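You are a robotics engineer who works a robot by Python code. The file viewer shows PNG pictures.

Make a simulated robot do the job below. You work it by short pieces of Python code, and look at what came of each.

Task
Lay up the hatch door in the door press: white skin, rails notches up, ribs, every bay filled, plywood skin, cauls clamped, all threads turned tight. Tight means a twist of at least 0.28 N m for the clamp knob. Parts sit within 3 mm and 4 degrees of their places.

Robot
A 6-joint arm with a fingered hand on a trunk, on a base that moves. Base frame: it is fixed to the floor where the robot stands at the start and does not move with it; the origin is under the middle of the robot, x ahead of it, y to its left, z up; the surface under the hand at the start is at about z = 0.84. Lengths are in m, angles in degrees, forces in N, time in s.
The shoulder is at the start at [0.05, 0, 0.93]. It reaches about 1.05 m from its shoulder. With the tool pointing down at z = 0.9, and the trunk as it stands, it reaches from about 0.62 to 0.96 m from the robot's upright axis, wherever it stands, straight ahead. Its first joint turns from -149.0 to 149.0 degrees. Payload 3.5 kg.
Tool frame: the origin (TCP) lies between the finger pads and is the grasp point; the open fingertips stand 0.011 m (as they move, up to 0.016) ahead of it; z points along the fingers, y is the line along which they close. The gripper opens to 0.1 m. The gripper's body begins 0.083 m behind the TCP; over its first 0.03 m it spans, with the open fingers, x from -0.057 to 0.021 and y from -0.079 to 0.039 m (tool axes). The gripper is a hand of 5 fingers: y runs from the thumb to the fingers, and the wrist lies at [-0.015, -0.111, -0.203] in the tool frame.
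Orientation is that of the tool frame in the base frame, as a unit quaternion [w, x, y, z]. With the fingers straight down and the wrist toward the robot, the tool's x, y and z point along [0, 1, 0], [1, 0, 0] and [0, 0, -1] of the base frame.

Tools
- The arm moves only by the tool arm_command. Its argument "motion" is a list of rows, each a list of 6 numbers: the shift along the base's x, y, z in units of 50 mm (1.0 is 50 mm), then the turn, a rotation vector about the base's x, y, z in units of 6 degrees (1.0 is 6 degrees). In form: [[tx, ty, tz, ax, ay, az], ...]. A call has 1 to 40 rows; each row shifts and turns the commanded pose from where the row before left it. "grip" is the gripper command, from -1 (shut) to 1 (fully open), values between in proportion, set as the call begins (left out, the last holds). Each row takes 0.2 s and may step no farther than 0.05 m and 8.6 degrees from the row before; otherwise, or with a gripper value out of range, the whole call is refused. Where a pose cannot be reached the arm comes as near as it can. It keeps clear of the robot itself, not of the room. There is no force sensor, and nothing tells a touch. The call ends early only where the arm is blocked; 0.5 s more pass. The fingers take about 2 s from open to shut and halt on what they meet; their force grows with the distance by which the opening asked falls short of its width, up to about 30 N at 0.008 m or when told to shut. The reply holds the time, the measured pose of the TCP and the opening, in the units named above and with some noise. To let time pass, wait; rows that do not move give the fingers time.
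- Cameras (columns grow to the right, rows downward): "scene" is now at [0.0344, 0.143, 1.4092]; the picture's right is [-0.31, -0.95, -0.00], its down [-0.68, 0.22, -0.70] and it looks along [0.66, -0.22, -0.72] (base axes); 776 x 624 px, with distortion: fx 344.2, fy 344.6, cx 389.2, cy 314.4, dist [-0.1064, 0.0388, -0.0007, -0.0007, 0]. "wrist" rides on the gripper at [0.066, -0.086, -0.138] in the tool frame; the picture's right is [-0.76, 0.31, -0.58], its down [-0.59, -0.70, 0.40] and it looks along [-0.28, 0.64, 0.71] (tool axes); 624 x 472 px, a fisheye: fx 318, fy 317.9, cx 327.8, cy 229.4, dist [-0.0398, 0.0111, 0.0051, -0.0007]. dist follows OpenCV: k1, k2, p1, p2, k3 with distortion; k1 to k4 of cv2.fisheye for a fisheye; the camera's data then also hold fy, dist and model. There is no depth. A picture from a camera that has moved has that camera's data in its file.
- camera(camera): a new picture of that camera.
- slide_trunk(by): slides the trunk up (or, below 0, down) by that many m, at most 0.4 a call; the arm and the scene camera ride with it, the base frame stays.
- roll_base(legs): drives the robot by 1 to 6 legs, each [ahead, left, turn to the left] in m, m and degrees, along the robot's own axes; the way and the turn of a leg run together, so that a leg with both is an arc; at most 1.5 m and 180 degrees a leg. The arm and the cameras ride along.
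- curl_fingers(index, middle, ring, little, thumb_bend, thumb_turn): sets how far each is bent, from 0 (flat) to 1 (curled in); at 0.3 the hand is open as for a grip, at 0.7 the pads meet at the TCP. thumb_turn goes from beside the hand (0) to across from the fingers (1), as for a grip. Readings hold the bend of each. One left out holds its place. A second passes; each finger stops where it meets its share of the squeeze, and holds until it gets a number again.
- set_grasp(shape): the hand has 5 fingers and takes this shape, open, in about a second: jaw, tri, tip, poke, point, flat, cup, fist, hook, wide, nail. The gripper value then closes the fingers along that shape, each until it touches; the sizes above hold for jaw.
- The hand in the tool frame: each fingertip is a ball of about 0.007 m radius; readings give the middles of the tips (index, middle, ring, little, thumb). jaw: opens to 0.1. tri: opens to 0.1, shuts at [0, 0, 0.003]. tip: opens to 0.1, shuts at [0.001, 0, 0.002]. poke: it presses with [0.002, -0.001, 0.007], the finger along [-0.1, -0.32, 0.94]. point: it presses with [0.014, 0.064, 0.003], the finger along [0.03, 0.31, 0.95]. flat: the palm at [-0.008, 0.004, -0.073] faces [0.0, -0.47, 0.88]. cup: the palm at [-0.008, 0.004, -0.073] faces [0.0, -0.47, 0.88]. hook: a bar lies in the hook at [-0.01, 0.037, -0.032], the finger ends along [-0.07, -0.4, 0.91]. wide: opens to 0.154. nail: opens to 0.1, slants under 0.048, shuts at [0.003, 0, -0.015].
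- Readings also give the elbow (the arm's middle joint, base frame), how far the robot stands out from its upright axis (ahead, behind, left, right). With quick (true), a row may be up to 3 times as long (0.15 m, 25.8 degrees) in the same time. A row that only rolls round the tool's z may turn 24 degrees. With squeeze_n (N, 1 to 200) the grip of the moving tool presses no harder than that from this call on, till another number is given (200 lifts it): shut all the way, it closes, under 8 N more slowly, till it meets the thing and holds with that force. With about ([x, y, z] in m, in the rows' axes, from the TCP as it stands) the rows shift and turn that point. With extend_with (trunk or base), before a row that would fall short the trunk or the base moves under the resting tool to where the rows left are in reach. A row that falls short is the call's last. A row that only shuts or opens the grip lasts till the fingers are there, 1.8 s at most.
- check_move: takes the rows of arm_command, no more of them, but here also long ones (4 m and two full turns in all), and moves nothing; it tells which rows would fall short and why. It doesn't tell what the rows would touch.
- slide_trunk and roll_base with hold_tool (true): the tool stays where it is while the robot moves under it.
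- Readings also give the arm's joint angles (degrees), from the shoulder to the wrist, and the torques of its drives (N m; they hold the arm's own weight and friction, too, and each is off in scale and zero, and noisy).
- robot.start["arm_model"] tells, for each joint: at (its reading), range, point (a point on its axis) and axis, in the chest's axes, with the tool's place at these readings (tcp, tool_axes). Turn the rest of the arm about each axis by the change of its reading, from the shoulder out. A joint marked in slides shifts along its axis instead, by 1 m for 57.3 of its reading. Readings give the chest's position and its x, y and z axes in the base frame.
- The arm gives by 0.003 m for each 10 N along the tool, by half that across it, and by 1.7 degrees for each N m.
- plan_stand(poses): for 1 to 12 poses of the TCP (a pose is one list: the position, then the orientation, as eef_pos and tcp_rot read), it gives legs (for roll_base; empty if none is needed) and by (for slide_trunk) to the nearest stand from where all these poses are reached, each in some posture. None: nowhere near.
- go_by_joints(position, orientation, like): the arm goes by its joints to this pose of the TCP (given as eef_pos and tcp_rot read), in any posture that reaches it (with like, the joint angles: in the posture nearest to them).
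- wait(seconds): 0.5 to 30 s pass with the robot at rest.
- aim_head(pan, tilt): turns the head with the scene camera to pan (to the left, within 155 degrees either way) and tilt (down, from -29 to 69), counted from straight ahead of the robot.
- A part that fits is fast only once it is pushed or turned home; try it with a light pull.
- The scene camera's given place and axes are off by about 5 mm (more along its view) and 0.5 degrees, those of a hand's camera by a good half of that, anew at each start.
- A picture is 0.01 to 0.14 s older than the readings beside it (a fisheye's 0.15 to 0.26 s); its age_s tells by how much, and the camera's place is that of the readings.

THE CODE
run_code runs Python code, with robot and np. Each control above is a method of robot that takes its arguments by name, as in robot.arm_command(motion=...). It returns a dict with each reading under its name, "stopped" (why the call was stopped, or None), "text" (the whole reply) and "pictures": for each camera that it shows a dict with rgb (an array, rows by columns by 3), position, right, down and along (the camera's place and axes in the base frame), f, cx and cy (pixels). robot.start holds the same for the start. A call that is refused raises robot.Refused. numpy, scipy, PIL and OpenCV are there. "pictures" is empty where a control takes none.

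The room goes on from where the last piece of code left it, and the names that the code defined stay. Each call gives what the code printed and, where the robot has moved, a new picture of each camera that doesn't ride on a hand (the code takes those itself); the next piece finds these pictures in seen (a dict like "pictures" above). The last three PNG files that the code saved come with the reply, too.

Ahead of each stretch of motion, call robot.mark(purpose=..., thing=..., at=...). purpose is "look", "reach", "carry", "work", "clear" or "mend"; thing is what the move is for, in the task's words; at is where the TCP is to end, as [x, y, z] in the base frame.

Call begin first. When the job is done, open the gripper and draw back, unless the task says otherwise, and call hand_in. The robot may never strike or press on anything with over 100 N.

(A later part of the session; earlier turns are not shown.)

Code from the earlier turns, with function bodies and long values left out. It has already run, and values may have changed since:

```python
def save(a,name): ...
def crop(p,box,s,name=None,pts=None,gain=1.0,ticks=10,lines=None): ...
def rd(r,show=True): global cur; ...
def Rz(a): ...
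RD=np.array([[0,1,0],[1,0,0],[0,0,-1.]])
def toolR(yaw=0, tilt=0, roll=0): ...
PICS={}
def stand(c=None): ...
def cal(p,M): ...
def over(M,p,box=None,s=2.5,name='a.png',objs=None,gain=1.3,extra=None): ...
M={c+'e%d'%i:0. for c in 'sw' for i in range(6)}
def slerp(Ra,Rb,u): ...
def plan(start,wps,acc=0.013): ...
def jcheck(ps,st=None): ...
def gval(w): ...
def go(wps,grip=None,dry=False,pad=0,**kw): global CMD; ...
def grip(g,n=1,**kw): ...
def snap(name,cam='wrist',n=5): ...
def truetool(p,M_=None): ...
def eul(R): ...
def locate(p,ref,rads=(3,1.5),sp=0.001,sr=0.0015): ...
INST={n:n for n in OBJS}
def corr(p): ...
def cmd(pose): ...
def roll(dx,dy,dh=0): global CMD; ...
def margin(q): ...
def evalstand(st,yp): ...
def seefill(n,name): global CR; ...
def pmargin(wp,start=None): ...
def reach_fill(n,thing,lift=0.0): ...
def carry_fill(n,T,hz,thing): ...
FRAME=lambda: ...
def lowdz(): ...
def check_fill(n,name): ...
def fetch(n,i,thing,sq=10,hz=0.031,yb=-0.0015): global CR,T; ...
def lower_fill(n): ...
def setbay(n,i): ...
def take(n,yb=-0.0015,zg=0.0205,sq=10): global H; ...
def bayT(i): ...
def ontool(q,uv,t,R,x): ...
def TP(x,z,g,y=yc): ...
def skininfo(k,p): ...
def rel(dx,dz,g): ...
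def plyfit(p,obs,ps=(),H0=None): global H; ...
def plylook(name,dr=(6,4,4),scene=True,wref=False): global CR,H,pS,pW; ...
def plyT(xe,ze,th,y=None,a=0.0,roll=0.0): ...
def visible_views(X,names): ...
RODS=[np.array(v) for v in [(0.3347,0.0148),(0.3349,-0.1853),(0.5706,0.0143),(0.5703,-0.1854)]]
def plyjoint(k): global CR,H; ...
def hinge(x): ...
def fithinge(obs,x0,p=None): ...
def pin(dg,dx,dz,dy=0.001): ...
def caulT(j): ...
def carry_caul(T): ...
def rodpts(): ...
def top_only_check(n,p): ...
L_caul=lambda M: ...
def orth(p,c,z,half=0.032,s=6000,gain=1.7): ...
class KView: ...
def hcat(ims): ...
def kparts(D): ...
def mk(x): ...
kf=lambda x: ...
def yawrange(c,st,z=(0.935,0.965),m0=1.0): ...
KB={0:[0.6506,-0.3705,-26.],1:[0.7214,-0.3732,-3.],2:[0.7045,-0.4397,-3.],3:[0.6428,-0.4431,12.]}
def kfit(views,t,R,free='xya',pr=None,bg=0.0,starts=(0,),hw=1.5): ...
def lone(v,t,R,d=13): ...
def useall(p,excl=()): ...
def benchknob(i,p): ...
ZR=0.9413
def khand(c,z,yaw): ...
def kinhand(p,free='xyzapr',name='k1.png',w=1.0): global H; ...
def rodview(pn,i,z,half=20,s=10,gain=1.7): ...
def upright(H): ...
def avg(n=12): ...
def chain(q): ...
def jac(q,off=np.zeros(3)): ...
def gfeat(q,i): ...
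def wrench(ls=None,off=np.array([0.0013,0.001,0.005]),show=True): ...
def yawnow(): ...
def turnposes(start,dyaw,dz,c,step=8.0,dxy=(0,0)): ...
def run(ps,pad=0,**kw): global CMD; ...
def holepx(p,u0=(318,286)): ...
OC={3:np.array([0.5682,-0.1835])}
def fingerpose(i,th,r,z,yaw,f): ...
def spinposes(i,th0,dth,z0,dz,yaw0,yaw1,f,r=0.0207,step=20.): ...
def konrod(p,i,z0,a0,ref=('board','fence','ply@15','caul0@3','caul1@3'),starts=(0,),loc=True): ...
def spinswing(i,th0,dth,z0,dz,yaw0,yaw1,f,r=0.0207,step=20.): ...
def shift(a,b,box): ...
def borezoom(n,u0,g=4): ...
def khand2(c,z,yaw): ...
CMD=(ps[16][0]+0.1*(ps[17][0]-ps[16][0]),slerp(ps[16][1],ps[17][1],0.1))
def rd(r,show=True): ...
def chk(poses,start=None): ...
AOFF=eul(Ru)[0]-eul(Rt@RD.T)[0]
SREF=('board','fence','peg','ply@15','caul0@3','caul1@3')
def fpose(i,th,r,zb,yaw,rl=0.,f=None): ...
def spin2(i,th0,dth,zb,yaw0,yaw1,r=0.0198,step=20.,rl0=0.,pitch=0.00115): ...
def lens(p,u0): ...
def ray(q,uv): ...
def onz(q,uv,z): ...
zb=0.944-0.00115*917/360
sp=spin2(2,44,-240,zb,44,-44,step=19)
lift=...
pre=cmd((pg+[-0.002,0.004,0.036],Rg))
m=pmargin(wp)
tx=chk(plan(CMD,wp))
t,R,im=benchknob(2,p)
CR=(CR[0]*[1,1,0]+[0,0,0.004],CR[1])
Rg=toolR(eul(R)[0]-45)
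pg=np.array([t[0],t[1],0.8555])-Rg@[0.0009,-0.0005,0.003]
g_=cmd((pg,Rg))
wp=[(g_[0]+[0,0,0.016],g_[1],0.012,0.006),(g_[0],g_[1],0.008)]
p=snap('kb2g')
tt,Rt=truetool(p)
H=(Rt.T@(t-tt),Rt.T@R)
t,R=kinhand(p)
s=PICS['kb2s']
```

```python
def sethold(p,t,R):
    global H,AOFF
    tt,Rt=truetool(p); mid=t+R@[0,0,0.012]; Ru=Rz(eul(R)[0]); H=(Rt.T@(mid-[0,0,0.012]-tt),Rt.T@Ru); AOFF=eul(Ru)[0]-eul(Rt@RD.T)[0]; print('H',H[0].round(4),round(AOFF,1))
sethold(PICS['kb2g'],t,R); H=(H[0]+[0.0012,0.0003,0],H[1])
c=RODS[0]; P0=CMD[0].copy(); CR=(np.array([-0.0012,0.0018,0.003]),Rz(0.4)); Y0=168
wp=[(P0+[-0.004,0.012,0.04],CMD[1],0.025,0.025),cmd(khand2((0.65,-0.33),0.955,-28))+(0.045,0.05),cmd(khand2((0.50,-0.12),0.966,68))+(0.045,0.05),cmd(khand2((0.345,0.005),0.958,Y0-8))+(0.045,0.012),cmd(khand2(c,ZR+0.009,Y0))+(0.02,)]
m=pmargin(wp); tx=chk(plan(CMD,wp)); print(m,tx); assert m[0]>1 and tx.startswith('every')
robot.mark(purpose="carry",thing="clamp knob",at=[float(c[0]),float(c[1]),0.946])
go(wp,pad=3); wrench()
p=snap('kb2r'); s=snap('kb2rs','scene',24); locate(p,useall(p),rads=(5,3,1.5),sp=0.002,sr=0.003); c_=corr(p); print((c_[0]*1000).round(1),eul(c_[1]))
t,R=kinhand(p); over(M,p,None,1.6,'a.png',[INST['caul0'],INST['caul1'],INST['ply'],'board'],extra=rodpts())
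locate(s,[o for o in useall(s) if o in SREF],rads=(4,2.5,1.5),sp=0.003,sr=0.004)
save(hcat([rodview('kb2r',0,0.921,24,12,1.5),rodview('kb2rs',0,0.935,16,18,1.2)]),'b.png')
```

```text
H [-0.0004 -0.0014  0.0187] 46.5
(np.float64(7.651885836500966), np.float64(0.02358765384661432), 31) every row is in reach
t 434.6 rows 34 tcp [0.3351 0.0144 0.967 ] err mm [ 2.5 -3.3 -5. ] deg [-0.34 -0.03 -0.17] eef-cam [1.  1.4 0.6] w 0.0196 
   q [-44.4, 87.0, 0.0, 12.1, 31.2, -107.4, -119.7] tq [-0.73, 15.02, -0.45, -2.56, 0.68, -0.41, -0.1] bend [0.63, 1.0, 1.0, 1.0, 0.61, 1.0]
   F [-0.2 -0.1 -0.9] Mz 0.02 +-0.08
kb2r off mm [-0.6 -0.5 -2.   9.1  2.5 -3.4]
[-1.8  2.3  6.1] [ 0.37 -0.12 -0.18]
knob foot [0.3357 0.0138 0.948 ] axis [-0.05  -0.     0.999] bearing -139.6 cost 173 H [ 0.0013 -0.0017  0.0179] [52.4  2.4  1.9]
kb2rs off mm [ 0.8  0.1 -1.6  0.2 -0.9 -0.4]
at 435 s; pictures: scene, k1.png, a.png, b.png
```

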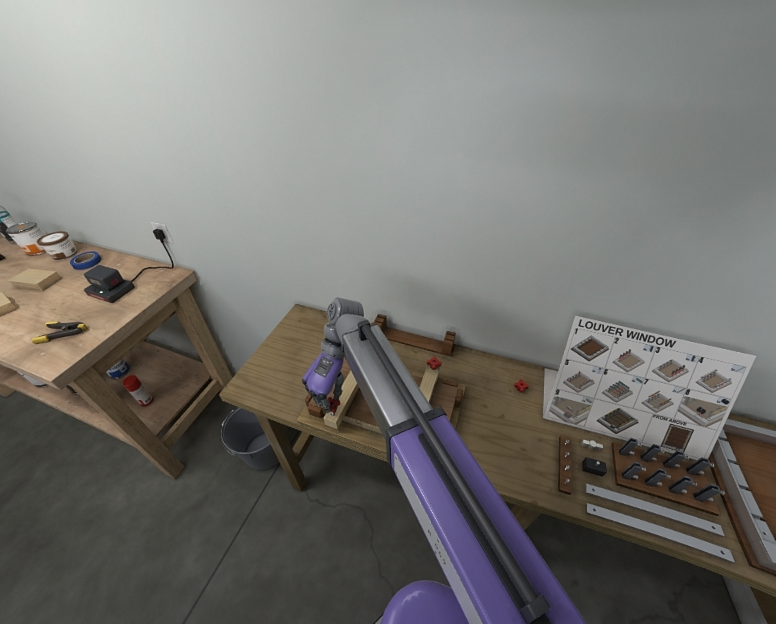

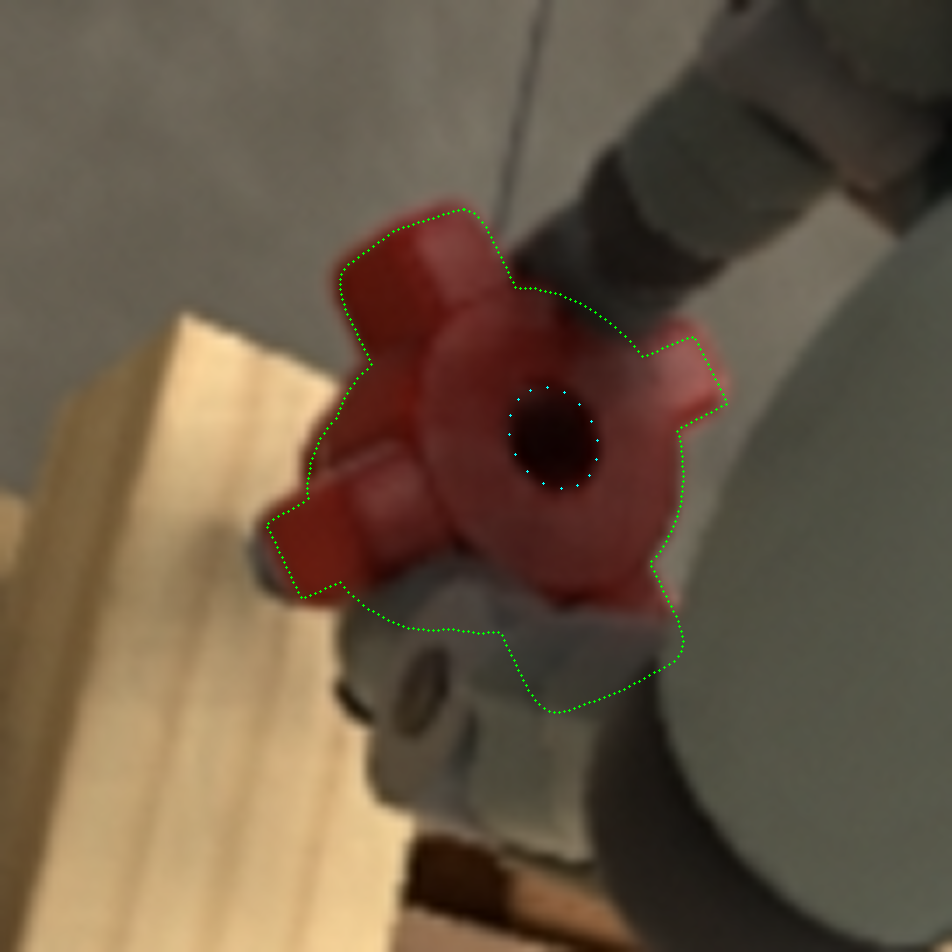

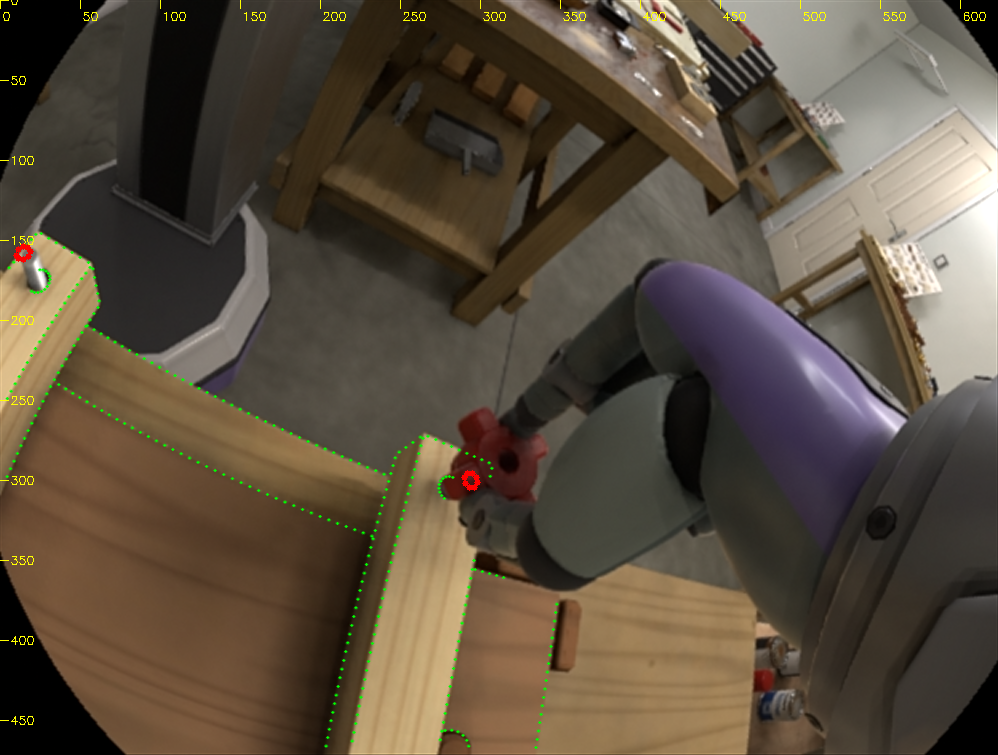

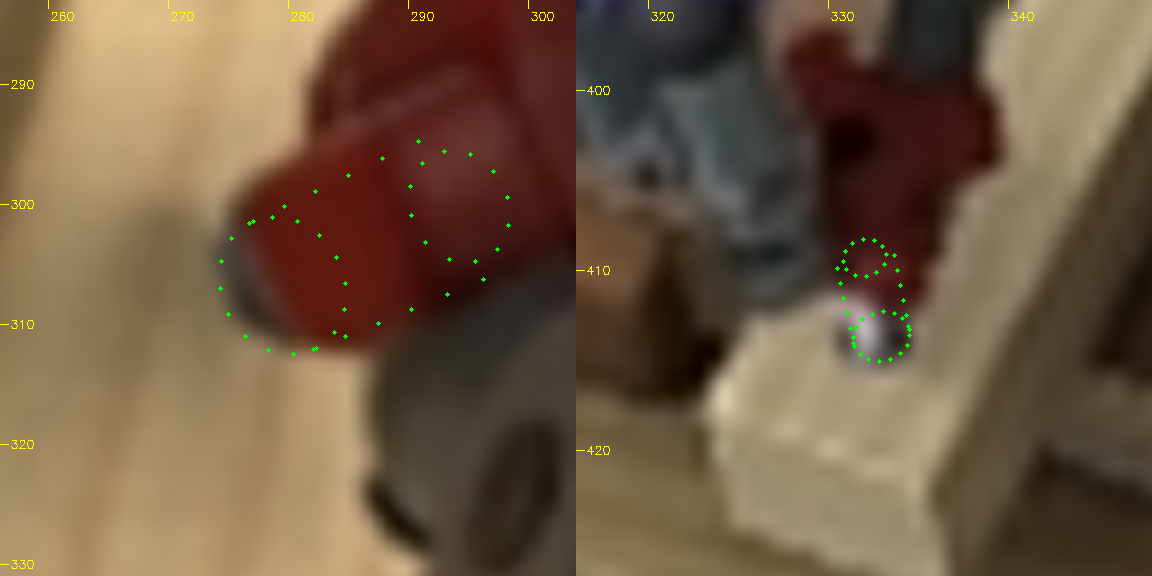

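```python
def kv2(p,t,R,hi=0.80,lo=0.60,S=4,d=21):
    v=KView(p,t+R@[0,0,0.011],S=S); im=v.im; g=(im[...,1]+3)/(im[...,0]+3); v.red=np.clip((hi-g)/(hi-lo),0,1); lone(v,t,R,d)
    v.wood=np.maximum(v.wood*(1-v.red),(1-v.red)*(im[...,0]>85)*(g<0.97)); return v
tt,Rt=truetool(p); tp=np.array(p['st']['fingertips']); mid=(tp[0]+tp[4])/2; print(tp[0],tp[4])
def pr(a,b):
    c=Rt.T@(a+b@[0,0,0.015]-tt); return (((c[1]-mid[1]-0.0007)/0.0006)**2+((c[2]-0.0033)/0.001)**2*0.5)
vw=kv2(p,t,R); out=[]
for fr,R0_ in(('xyzapr',R),('xyza',Rz(eul(R)[0]))):
    t2,R2,c2=kfit([vw],t,R0_,fr,pr=pr,hw=1.0); print(fr,t2.round(4),R2[:,2].round(3),eul(R2)[0],round(c2),'H',(Rt.T@(t2-tt)).round(4)); out.append(vw.show(t2,R2,z=5))
    vs=kv2(s,t2,R2,S=8,d=7); t3,R3,c3=kfit([vs],t2,R2,'xy',hw=0.5); d=t3-cal(s,M)['position']; d=d[:2]/np.linalg.norm(d[:2]); print('   scene',t3.round(4),'left of the rod by',round(np.cross(np.r_[d,0],np.r_[t3[:2]-RODS[0],0])[2]*1000,1),'view',d.round(2))
    d=t2-cal(p,M)['position']; d=d[:2]/np.linalg.norm(d[:2]); print('   wrist left of the rod by',round(np.cross(np.r_[d,0],np.r_[t2[:2]-RODS[0],0])[2]*1000,1),'view',d.round(2))
out.append(vs.show(t3,R3,z=16,gain=2)); save(hcat(out),'a.png'); save(hcat([rodview('kb2s',0,0.93,10,24,1.1),rodview('kb2rs',0,0.93,10,24,1.1)]),'b.png')
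```

```text
[0.002  0.0154 0.0031] [ 0.0016 -0.0187  0.0036]
xyzapr [0.3357 0.0117 0.9502] [-0.     0.039  0.999] -136.27 91 H [ 0.0033 -0.002   0.0158]
   scene [0.3346 0.0129 0.9502] left of the rod by -1.5 view [0.8  0.59]
   wrist left of the rod by 1.3 view [-0.67  0.74]
xyza [0.3354 0.0124 0.9497] [0. 0. 1.] -137.36 95 H [ 0.0027 -0.0017  0.0162]
   scene [0.3351 0.0136 0.9497] left of the rod by -1.2 view [0.8  0.59]
   wrist left of the rod by 1.1 view [-0.67  0.74]
at 435 s; pictures: a.png, b.png
```

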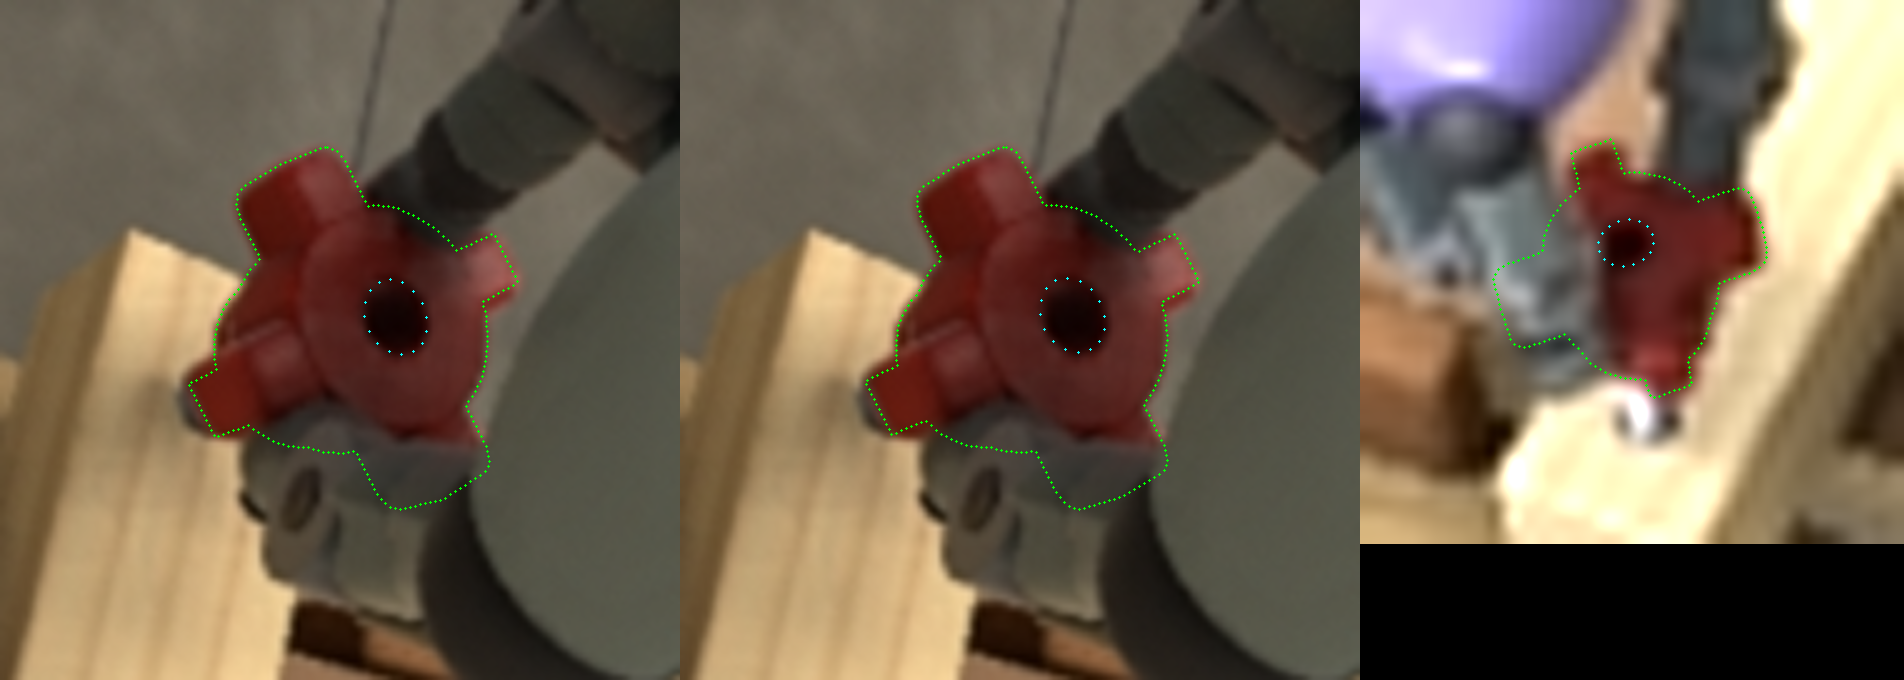

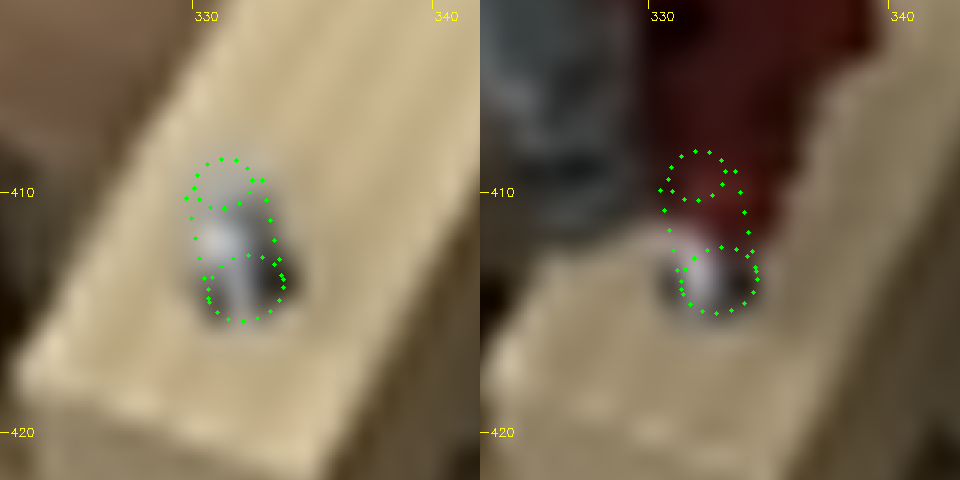

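```python
print(CMD[0]); P1=CMD[0]+[-0.0002,0.0018,0]
go([(np.r_[P1[:2],0.9655],CMD[1],0.004,0.001),(np.r_[P1[:2],0.9592],CMD[1],0.003)],pad=1); w=wrench(); print(cur['fingertips'][0],cur['fingertips'][4])
if abs(w[2])<2.2:
    go([(np.r_[P1[:2]+w[:2]*0.0002,0.9505],CMD[1],0.004)],pad=2); w=wrench()
else: robot.wait(seconds=0.5) if 0 else None
p=snap('kb2r2'); locate(p,useall(p),rads=(5,3,1.5),sp=0.002,sr=0.003); c_=corr(p); print((c_[0]*1000).round(1),eul(c_[1])); t,R=kinhand(p)
```

```text
[0.3326 0.0177 0.972 ]
t 435.9 rows 5 tcp [0.3346 0.0182 0.9544] err mm [ 2.2 -1.3 -4.8] deg [-0.36  0.08 -0.21] eef-cam [ 0.8 -0.2 -0.2] w 0.0203 
   q [-44.6, 86.0, 0.0, 12.2, 31.1, -106.4, -120.1] tq [-0.8, 14.68, -0.77, -3.54, 0.56, -0.33, -0.23] bend [0.63, 1.0, 1.0, 1.0, 0.62, 1.0]
   F [-0.3 -0.1 -0.1] Mz -0.10 +-0.08
[0.002, 0.0154, 0.0031] [0.0029, -0.0181, 0.0028]
t 437.0 rows 5 tcp [0.3356 0.0176 0.9471] err mm [ 3.3 -1.9 -3.4] deg [-0.19  0.09 -0.27] eef-cam [-0.6 -0.7 -0.1] w 0.0204 
   q [-44.6, 85.3, 0.0, 12.3, 31.0, -105.8, -120.5] tq [-1.58, 13.42, -0.64, -2.28, 0.45, 0.03, -0.17] bend [0.63, 1.0, 1.0, 1.0, 0.62, 1.0]
   F [-0.3 -1.5  2.5] Mz -0.02 +-0.08
kb2r2 off mm [-2.2 -1.1 -2.3  6.9  1.9 -1.3]
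[-0.9  2.   5. ] [ 0.34 -0.19 -0.2 ]
knob foot [0.3343 0.0156 0.9278] axis [-0.044 -0.036  0.998] bearing -140.7 cost 142 H [ 0.0015 -0.0015  0.0176] [51.2  3.5  0.1]
at 437 s; pictures: scene, k1.png
```

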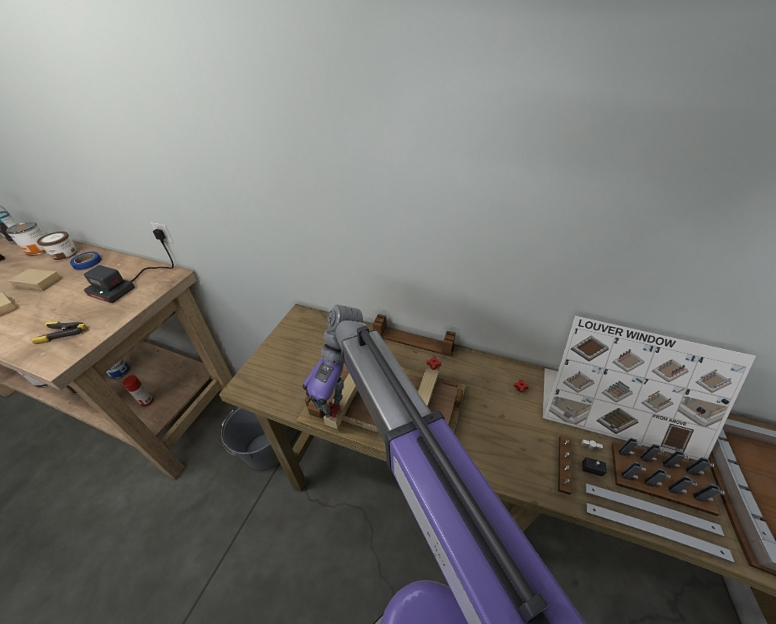

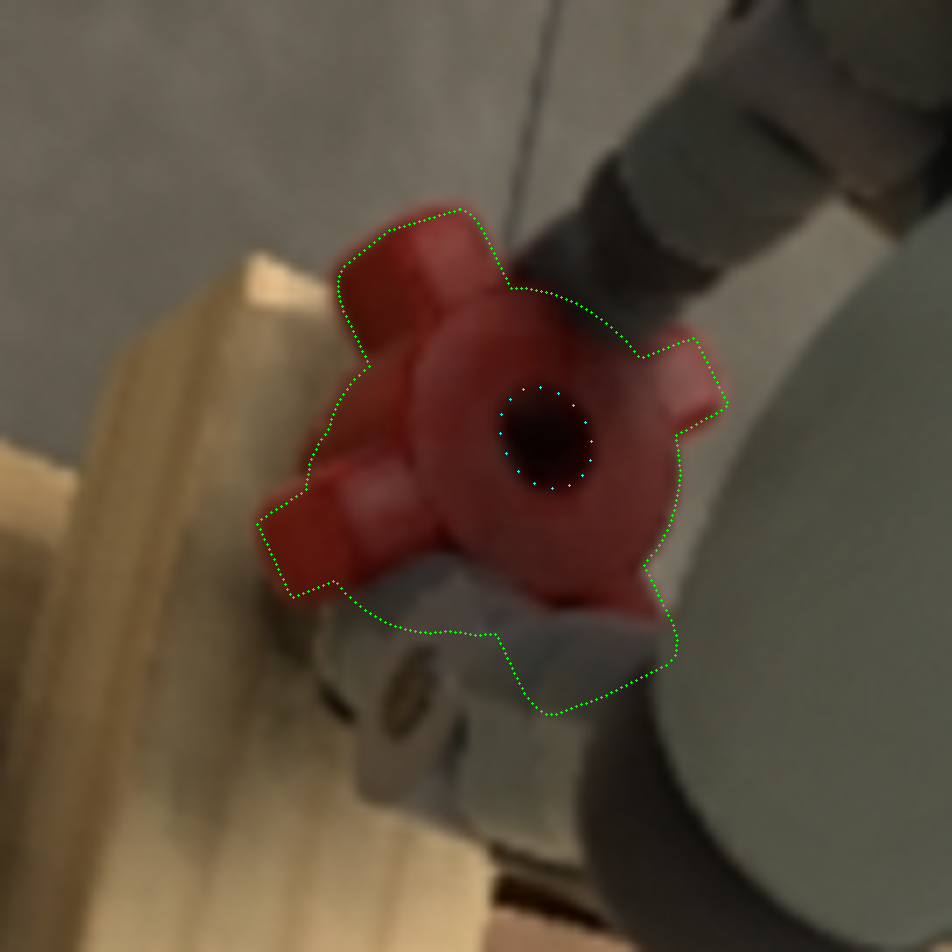

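```python
for k in range(4):
    go([(CMD[0]+[w[0]*0.0002,w[1]*0.0002,-0.0011],CMD[1],0.002)],pad=1); w=wrench()
    if w[2]>3.4: break
print(CMD[0]); zfree=CMD[0][2]+w[2]*0.00039
KC2=np.array([0.0032,-0.0008,0.003]); y0=yawnow(); print(y0,zfree)
if w[2]>3.4:
    ps=turnposes(CMD,-238,-0.0005,KC2,step=8.2,dxy=w[:2]*0.0003); m=min(margin(q) for q in jcheck(ps)[0]); tx=chk(ps); print(len(ps),m,tx); assert m>1 and tx.startswith('every')
    robot.mark(purpose="work",thing="clamp knob",at=[float(x) for x in ps[-1][0]])
    w=run(ps)
    d=np.r_[w[:2]*0.0003,w[2]*0.00039+0.002]
    w=run([(CMD[0]+d*u,CMD[1]) for u in(0.5,1)],pad=1); print(CMD[0])
```

```text
t 437.5 rows 2 tcp [0.3357 0.0175 0.9468] err mm [ 3.5 -1.7 -2.6] deg [-0.18  0.1  -0.25] eef-cam [-0.5 -0.6 -0.1] w 0.0204 
   q [-44.6, 85.3, 0.0, 12.3, 31.1, -105.8, -120.5] tq [-0.6, 12.23, -0.7, -1.7, 0.01, 0.45, -0.27] bend [0.63, 1.0, 1.0, 1.0, 0.62, 1.0]
   F [-1.9 -1.2  4.9] Mz -0.04 +-0.08
[0.3322 0.0192 0.9494]
168.4 0.951323671590109
31 6.384452336582285 every row is in reach
t 444.1 rows 31 tcp [0.3319 0.0134 0.9454] err mm [ 2.8 -0.2 -3.5] deg [-0.26 -0.16  0.08] eef-cam [ 1.  -1.4  0.6] w 0.0204 
   q [-61.0, 85.0, 0.0, 10.9, -29.1, -108.5, 126.9] tq [0.24, 11.89, -0.91, -11.96, -0.5, -1.66, -0.13] bend [0.64, 1.0, 1.0, 1.0, 0.62, 1.0]
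   tips [0.0031, 0.0152, 0.0031] [0.0034, -0.0184, 0.0033] yaw -69.6
   F [3.1 6.  1.9] Mz 0.09 +-0.08
t 444.7 rows 3 tcp [0.3327 0.0128 0.9464] err mm [ 2.7 -2.7 -5.2] deg [-0.39  0.29  0.12] eef-cam [ 0.1  0.1 -0.8] w 0.0205 
   q [-61.0, 85.1, 0.0, 11.0, -29.0, -108.7, 126.7] tq [-1.51, 16.65, -0.9, -4.59, -1.16, -0.56, -0.02] bend [0.64, 1.0, 1.0, 1.0, 0.62, 1.0]
   tips [0.0016, 0.0142, 0.0035] [0.0015, -0.0185, 0.0029] yaw -69.6
   F [ 0.4 -0.4 -3.7] Mz 0.02 +-0.08
[0.33   0.0154 0.9517]
at 445 s; pictures: scene
```

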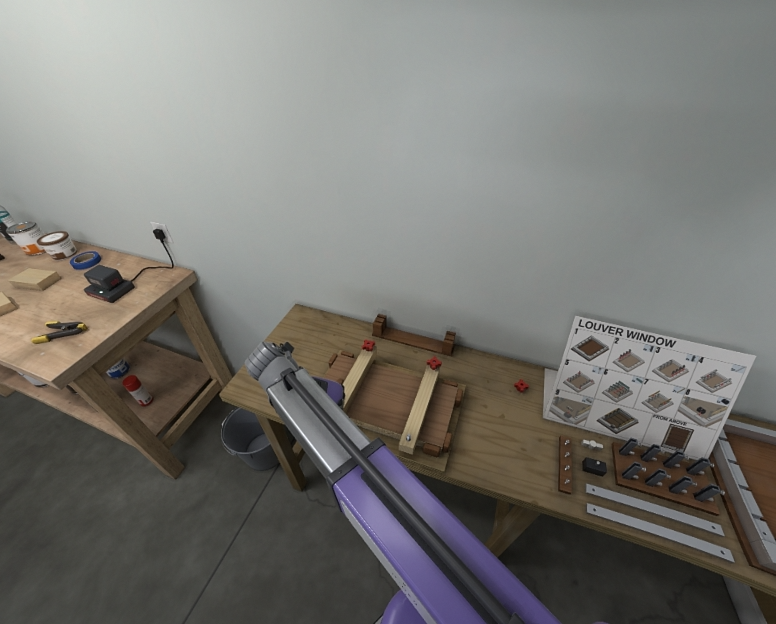

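```python
OC[0]=(CMD[0]+CMD[1]@KC2)[:2]+w[:2]*0.0003; y0=yawnow(); print(OC[0],y0)
zf=CMD[0][2]+w[2]*0.00039; free=(np.r_[CMD[0][:2],zf],CMD[1]); zb=zf-0.003
lead=[free,free,free,fpose(0,y0+4,0.028,zb,y0),fpose(0,y0+4,0.0215,zb,y0)]
print(fpose(0,y0,0.0345,zb,y0)[0],free[0])
YE=165; dth=(YE-y0-4)-1080; sp=spin2(0,y0+4,dth,zb,y0,YE,step=22.5); tx=chk((lead+sp)[::2]); print(dth,tx)
print('next',min(margin(q) for q in jcheck(spin2(0,YE,-375,zb-0.0028,YE,YE))[0]))
assert min(margin(q) for q in jcheck(lead+sp)[0])>0.8 and tx.startswith('every')
robot.mark(purpose="work",thing="clamp knob",at=[float(x) for x in sp[-1][0]])
run(lead,grip=gval(0.052)); run(sp,pad=40-len(sp))
p=snap('kb2s1'); print(lens(p,(328,266)))
save(hcat([crop(p,(255,205,385,335),5,gain=1.6),crop(p,(314,253,342,279),20,gain=3,ticks=5),crop(PICS['kb1s1'],(314,253,342,279),20,gain=2.2,ticks=5)]),'a.png')
```

```text
[0.3328 0.0172] -69.6
[0.3312 0.0164 0.9517] [0.33   0.0154 0.9502]
margin -2.6 swing 0.00-0.80 rows 39
-849.4 would fall short: row 11, 12, 13 (row 11: joint 3 at its end (1 is at the shoulder); short by 0.011 m and 8.0 degrees; another posture of the arm reaches the last pose; w
margin 9.0 swing 0.00-1.00 rows 20
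next 8.987798072666664
Traceback (most recent call last):
  File "code222", line 7, in <module>
    assert min(margin(q) for q in jcheck(lead+sp)[0])>0.8 and tx.startswith('every')
           ^^^^^^^^^^^^^^^^^^^^^^^^^^^^^^^^^^^^^^^^^^^^^^^^^^^^^^^^^^^^^^^^^^^^^^^^^
AssertionError
at 445 s; pictures: scene
```

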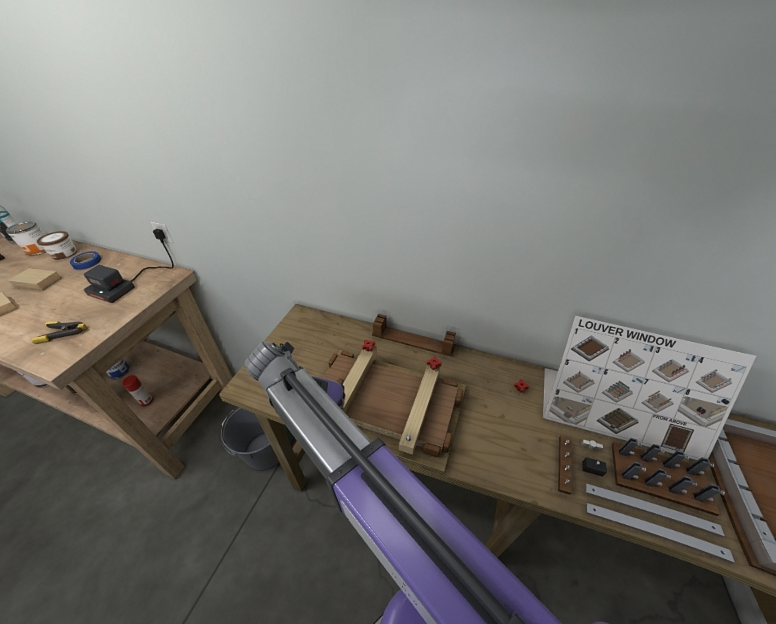

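```python
def exitposes(i,th,zb,yaw,yaw1=None):
    yaw1=yaw if yaw1 is None else yaw1; d=(yaw1-th+180)%360-180; n=int(np.ceil(abs(d)/24))
    return [fpose(i,th+3,0.026,zb,yaw),fpose(i,th+3,0.033,zb,yaw)]+[fpose(i,th+d*u,0.0342,zb,yaw+(yaw1-yaw)*u) for u in np.linspace(0,1,n+1)[1:]]
YE=165; dth=240-1440-(y0+4); zb=zf-0.0025
lead=[free,free,free,fpose(0,y0+4,0.028,zb,y0),fpose(0,y0+4,0.0215,zb,y0)]
for st_ in(22,20,18,17):
    sp=spin2(0,y0+4,dth,zb,y0,YE,step=st_)
    if min(margin(q) for q in jcheck(sp)[0])>1: break
ex=exitposes(0,240,zb+0.00115*dth/360,YE); allp=lead+sp+ex; print(len(allp),min(margin(q) for q in jcheck(allp)[0]))
tx=chk(allp[1::2]); print(tx)
```

```text
margin 3.0 swing 0.16-0.92 rows 53
64 3.027170082196584
every row is in reach
at 445 s; pictures: scene
```

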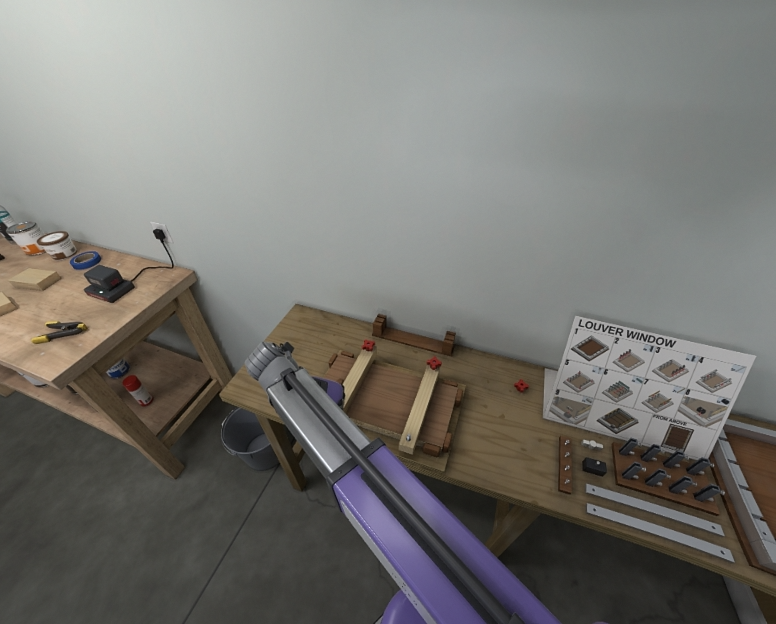

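```python
robot.mark(purpose="work",thing="clamp knob",at=[float(x) for x in allp[-1][0]])
run(allp[:28],grip=gval(0.052)); run(allp[28:],pad=2)
p=snap('kb2s1'); s=snap('kb2s1s','scene',10); u=holepx(p,(316,285)); print(u,lens(p,u),cur['fingertips'][0],cur['fingertips'][4])
tt,Rt=truetool(p); t0=tt+Rt@[0.001,0,0.018]; R0_=Rz(YE+45); v=kv2(p,t0,R0_,d=31)
t,R,c_=kfit([v],t0,R0_,'xyza',hw=0.0,starts=(-20,0,20)); print('knob in tool',(Rt.T@(t-tt)).round(4),'notch at',eul(R)[0]-45)
save(hcat([v.show(t,R,z=5),crop(p,(int(u[0])-14,int(u[1])-13,int(u[0])+14,int(u[1])+13),20,gain=3,ticks=5),crop(PICS['kk8'],(312,257,340,283),20,gain=2.2,ticks=5)]),'a.png')
```

```text
t 450.8 rows 28 tcp [0.2826 0.0116 0.9468] err mm [ 1.6 -0.8 -3.8] deg [ 0.06 -0.04  0.04] eef-cam [ 0.3 -1.2 -0.9] w 0.0471 
   q [-62.9, 83.4, 0.0, 1.1, -30.9, -60.5, 58.2] tq [-1.2, 11.3, -0.42, -2.56, -0.84, 1.59, -0.11] bend [0.52, 0.91, 0.94, 0.96, 0.5, 1.0]
   tips [0.0009, 0.0282, 0.004] [0.0006, -0.0335, 0.0037] yaw 14.58
   F [-1.8 -2.5  0.9] Mz -0.18 +-0.09
t 459.0 rows 38 tcp [0.3365 0.0179 0.9441] err mm [ 3.  -0.9 -4.5] deg [-0.44  0.07  0.38] eef-cam [-0.4 -0.6 -1.2] w 0.059 
   q [-44.2, 85.0, 0.0, 12.1, 31.8, -104.1, -118.5] tq [-0.95, 14.64, -0.82, -4.7, 0.66, -0.27, -0.19] bend [0.47, 0.91, 0.94, 0.96, 0.47, 1.0]
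   tips [0.0004, 0.0336, 0.0037] [0.0006, -0.0335, 0.0037] yaw 165.0
   F [ 0.  -0.2 -0.1] Mz -0.04 +-0.08
[315.67 285.72] (np.int64(51), np.float64(62.4), np.float64(10.1)) [0.0004, 0.0336, 0.0037] [0.0006, -0.0335, 0.0037]
knob in tool [ 0.005  -0.0023  0.0144] notch at -197.01
at 462 s; pictures: scene, a.png
```

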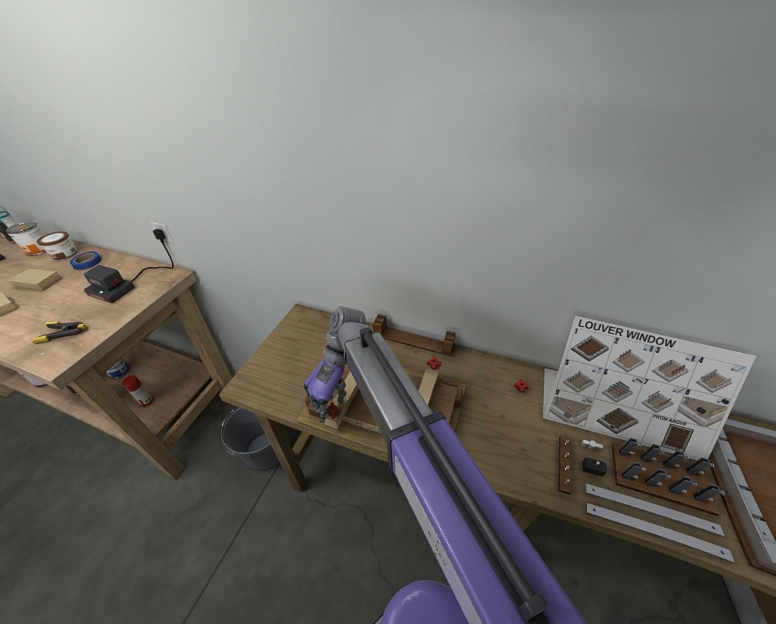

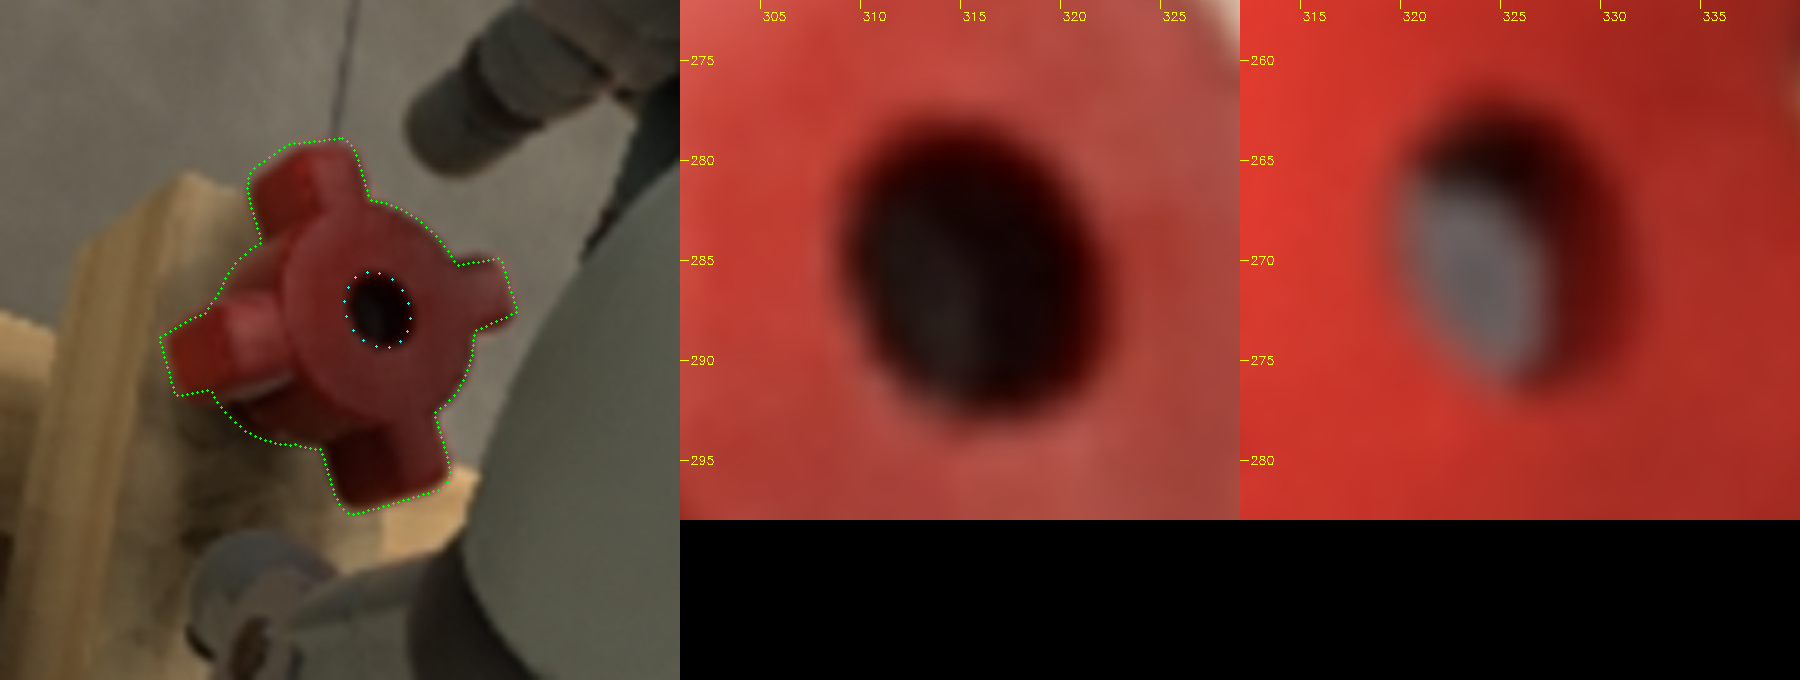

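```python
KCt=np.array([0.0028,0.0002,0.003])
def pinchpose(i,yaw,z):
    R=Rz(0.5)@toolR(yaw-0.5); p_=np.r_[OC[i],0]-R@KCt; p_[2]=z; return p_,R
g_=pinchpose(0,163,0.9456); print(g_[0],CMD[0])
robot.mark(purpose="work",thing="clamp knob",at=[float(x) for x in g_[0]])
run([(CMD[0]+(g_[0]-CMD[0])*u,slerp(CMD[1],g_[1],u)) for u in(0.6,1)],pad=4,grip=-1,squeeze_n=200); w=wrench(); print(cur['fingertips'])
TW=[]
def twist(d,w,dz=None):
    dz=(w[2]-1)*0.0003+d/360*0.00125 if dz is None else dz
    w=run(turnposes(CMD,d,dz,KCt,step=7,dxy=w[:2]*0.0002),pad=2); TW.append((yawnow(),w.copy(),cur['fingertips'][0],cur['fingertips'][4])); return w
def kshow(n):
    p=snap(n); tt,Rt=truetool(p); t0=tt+Rt@[0.002,0,0.017]; R0_=Rz(eul(Rt@RD.T)[0]+50); v=kv2(p,t0,R0_,d=31)
    t,R,c_=kfit([v],t0,R0_,'xyza',hw=0.0,starts=(-15,0,15)); a=(eul(R)[0]-45-eul(Rt@RD.T)[0]+45)%90-45; print('   notch at %.1f, behind the hand by %.1f'%(eul(Rt@RD.T)[0]+a,a)); return v.show(t,R,z=5)
i0=kshow('kb2t0'); w=twist(-42,w); save(hcat([i0,kshow('kb2t1')]),'a.png')
```

```text
[0.3339 0.0198 0.9456] [0.3335 0.0188 0.9486]
t 463.3 rows 6 tcp [0.3371 0.0188 0.9416] err mm [ 3.2 -1.  -4. ] deg [ 0.03 -0.28 -0.04] eef-cam [-0.2  0.9 -0.8] w 0.045 
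   q [-44.0, 84.8, 0.0, 11.8, 32.4, -102.5, -117.1] tq [-0.69, 14.89, -0.29, -4.21, 0.66, -0.41, -0.13] bend [0.48, 0.91, 0.94, 0.96, 0.58, 1.0]
   tips [0.0004, 0.0336, 0.0037] [0.0005, -0.0227, 0.003] yaw 163.0
   F [-0.3  0.1 -0.9] Mz -0.04 +-0.08
   F [-0.3  0.1 -0.9] Mz -0.04 +-0.08
[[0.0004, 0.0336, 0.0037], [-0.0088, -0.0115, -0.0318], [-0.0225, -0.017, -0.0412], [-0.0334, -0.016, -0.0496], [0.0005, -0.0227, 0.003]]
   notch at 162.0, behind the hand by -0.9
t 465.9 rows 9 tcp [0.3384 0.0149 0.94  ] err mm [ 3.1 -3.5 -4.9] deg [-0.19 -0.2   0.41] eef-cam [ 0.5 -0.5  0.2] w 0.0231 
   q [-41.6, 84.0, 0.0, 7.5, 36.8, -79.1, -85.6] tq [-5.98, 13.65, -1.22, 0.54, 2.65, 1.25, 0.01] bend [0.63, 1.0, 1.0, 1.0, 0.65, 1.0]
   tips [0.0029, 0.0178, 0.0029] [-0.0019, -0.0142, 0.0028] yaw 121.0
   F [  2.6 -10.3   1.2] Mz 0.10 +-0.08
   notch at 134.0, behind the hand by 12.6
at 466 s; pictures: scene, a.png
```

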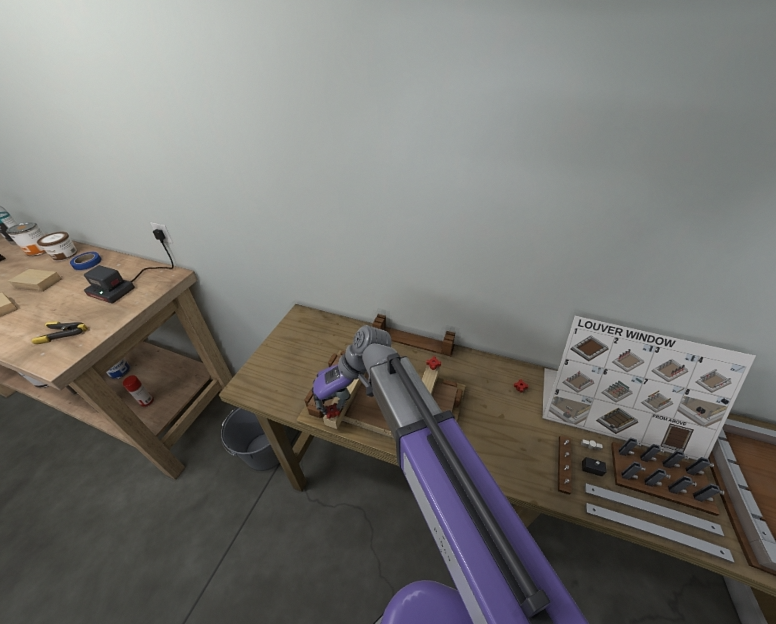

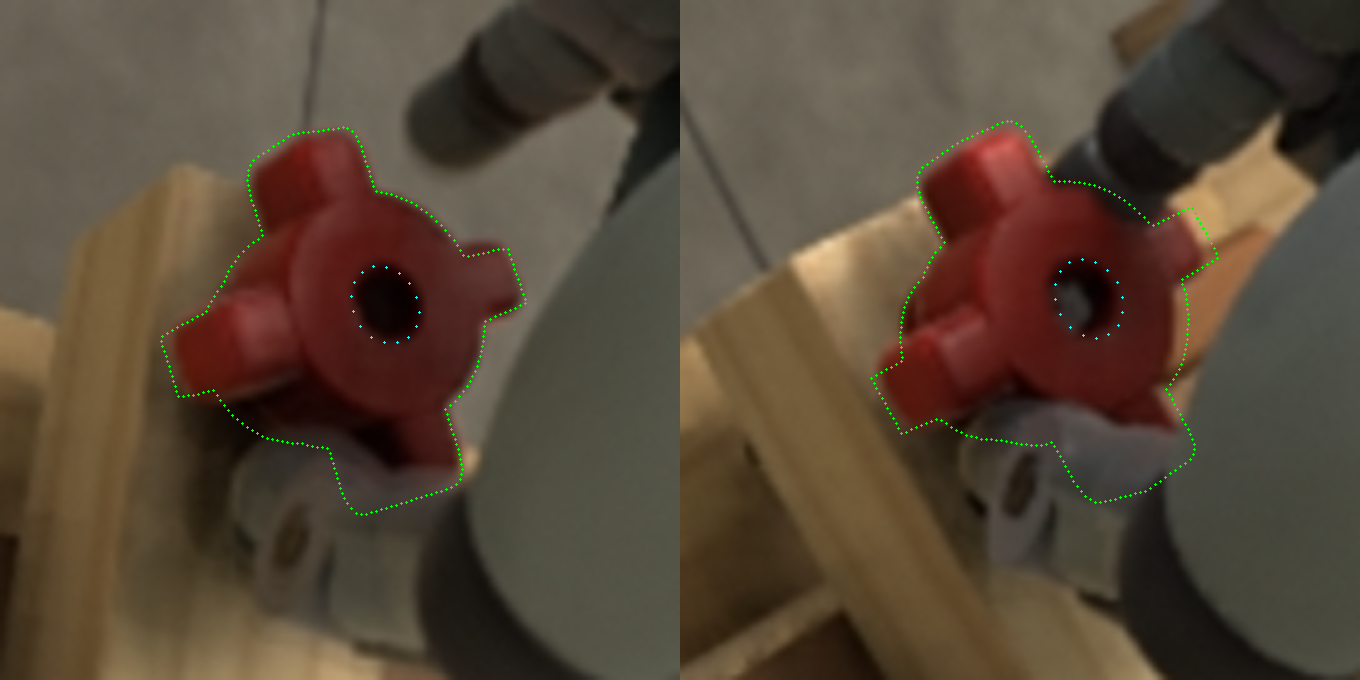

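```python
w=twist(-28,w); i1=kshow('kb2t2'); save(i1,'a.png')
```

```text
t 467.4 rows 7 tcp [0.3388 0.0115 0.9396] err mm [ 2.7 -3.6 -5.2] deg [-0.31  0.11  0.48] eef-cam [1.4 0.7 0.7] w 0.0218 
   q [-42.9, 83.5, 0.0, 4.6, 31.5, -62.3, -60.4] tq [-4.14, 12.67, -0.92, -0.44, 1.94, 1.18, 0.21] bend [0.61, 1.0, 1.0, 1.0, 0.64, 1.0]
   tips [0.0021, 0.018, 0.0031] [0.0015, -0.0146, 0.0021] yaw 93.0
   F [ 1.6 -7.4  1. ] Mz 0.16 +-0.09
   notch at 92.8, behind the hand by -0.6
at 467 s; pictures: scene, a.png
```

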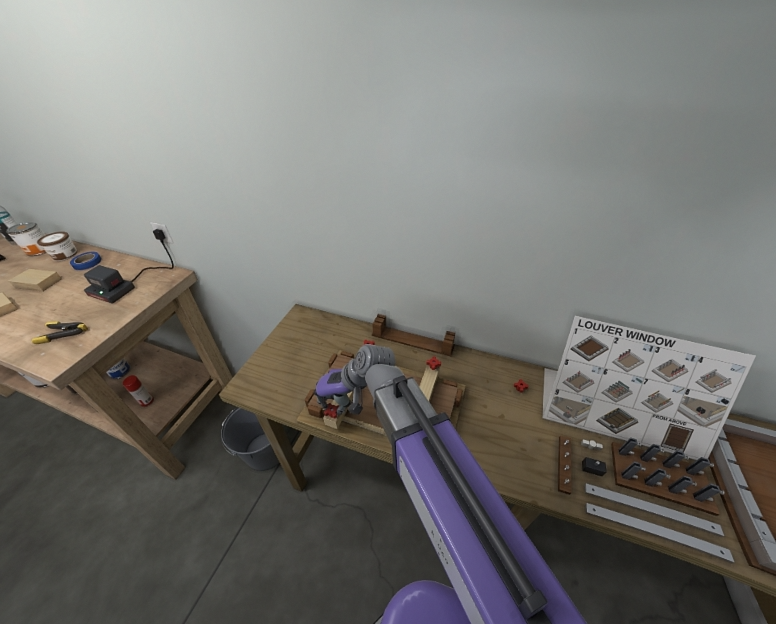

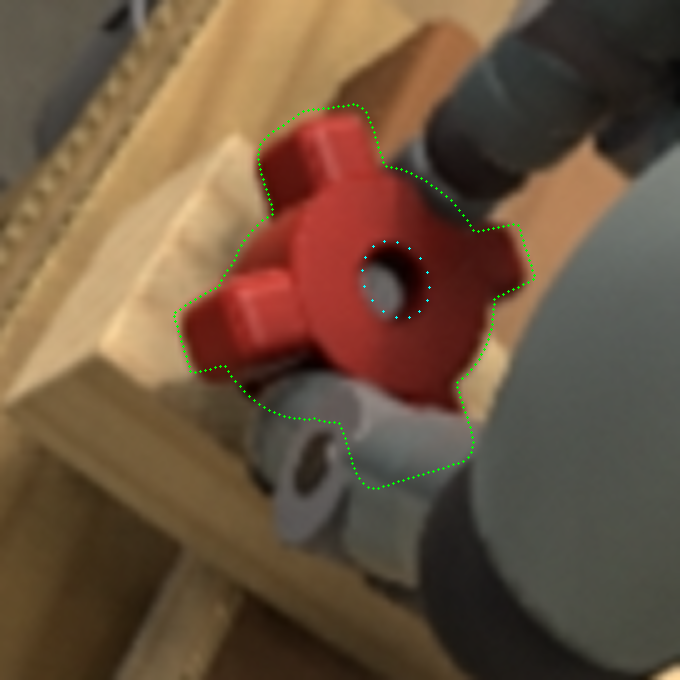

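```python
def twist(d,w,fy=0.0001):
    R=CMD[1]; F=R.T@w[:3]; dxy=(R@np.array([F[0]*0.0002,F[1]*fy,0]))[:2]; dz=(w[2]-0.5)*0.0002+d/360*0.00125
    w=run(turnposes(CMD,d,dz,KCt+[0,0.0015,0],step=7,dxy=dxy),pad=2); TW.append((yawnow(),w.copy(),cur['fingertips'][0],cur['fingertips'][4])); return w
w=twist(-35,w); i1=kshow('kb2t3'); save(i1,'a.png')
```

```text
t 469.1 rows 8 tcp [0.3361 0.0101 0.9397] err mm [ 1.2 -2.9 -5.1] deg [-0.13  0.12  0.48] eef-cam [ 0.9 -1.5  1.4] w 0.0217 
   q [-48.4, 82.8, 0.0, 2.0, 8.6, -46.8, -14.1] tq [-2.55, 12.24, -0.85, 3.94, 0.83, 3.03, 0.25] bend [0.61, 1.0, 1.0, 1.0, 0.65, 1.0]
   tips [0.0021, 0.019, 0.0032] [0.0015, -0.0142, 0.0019] yaw 58.0
   F [-3.6 -9.6  2.6] Mz 0.22 +-0.09
   notch at 58.6, behind the hand by 0.1
at 469 s; pictures: scene, a.png
```

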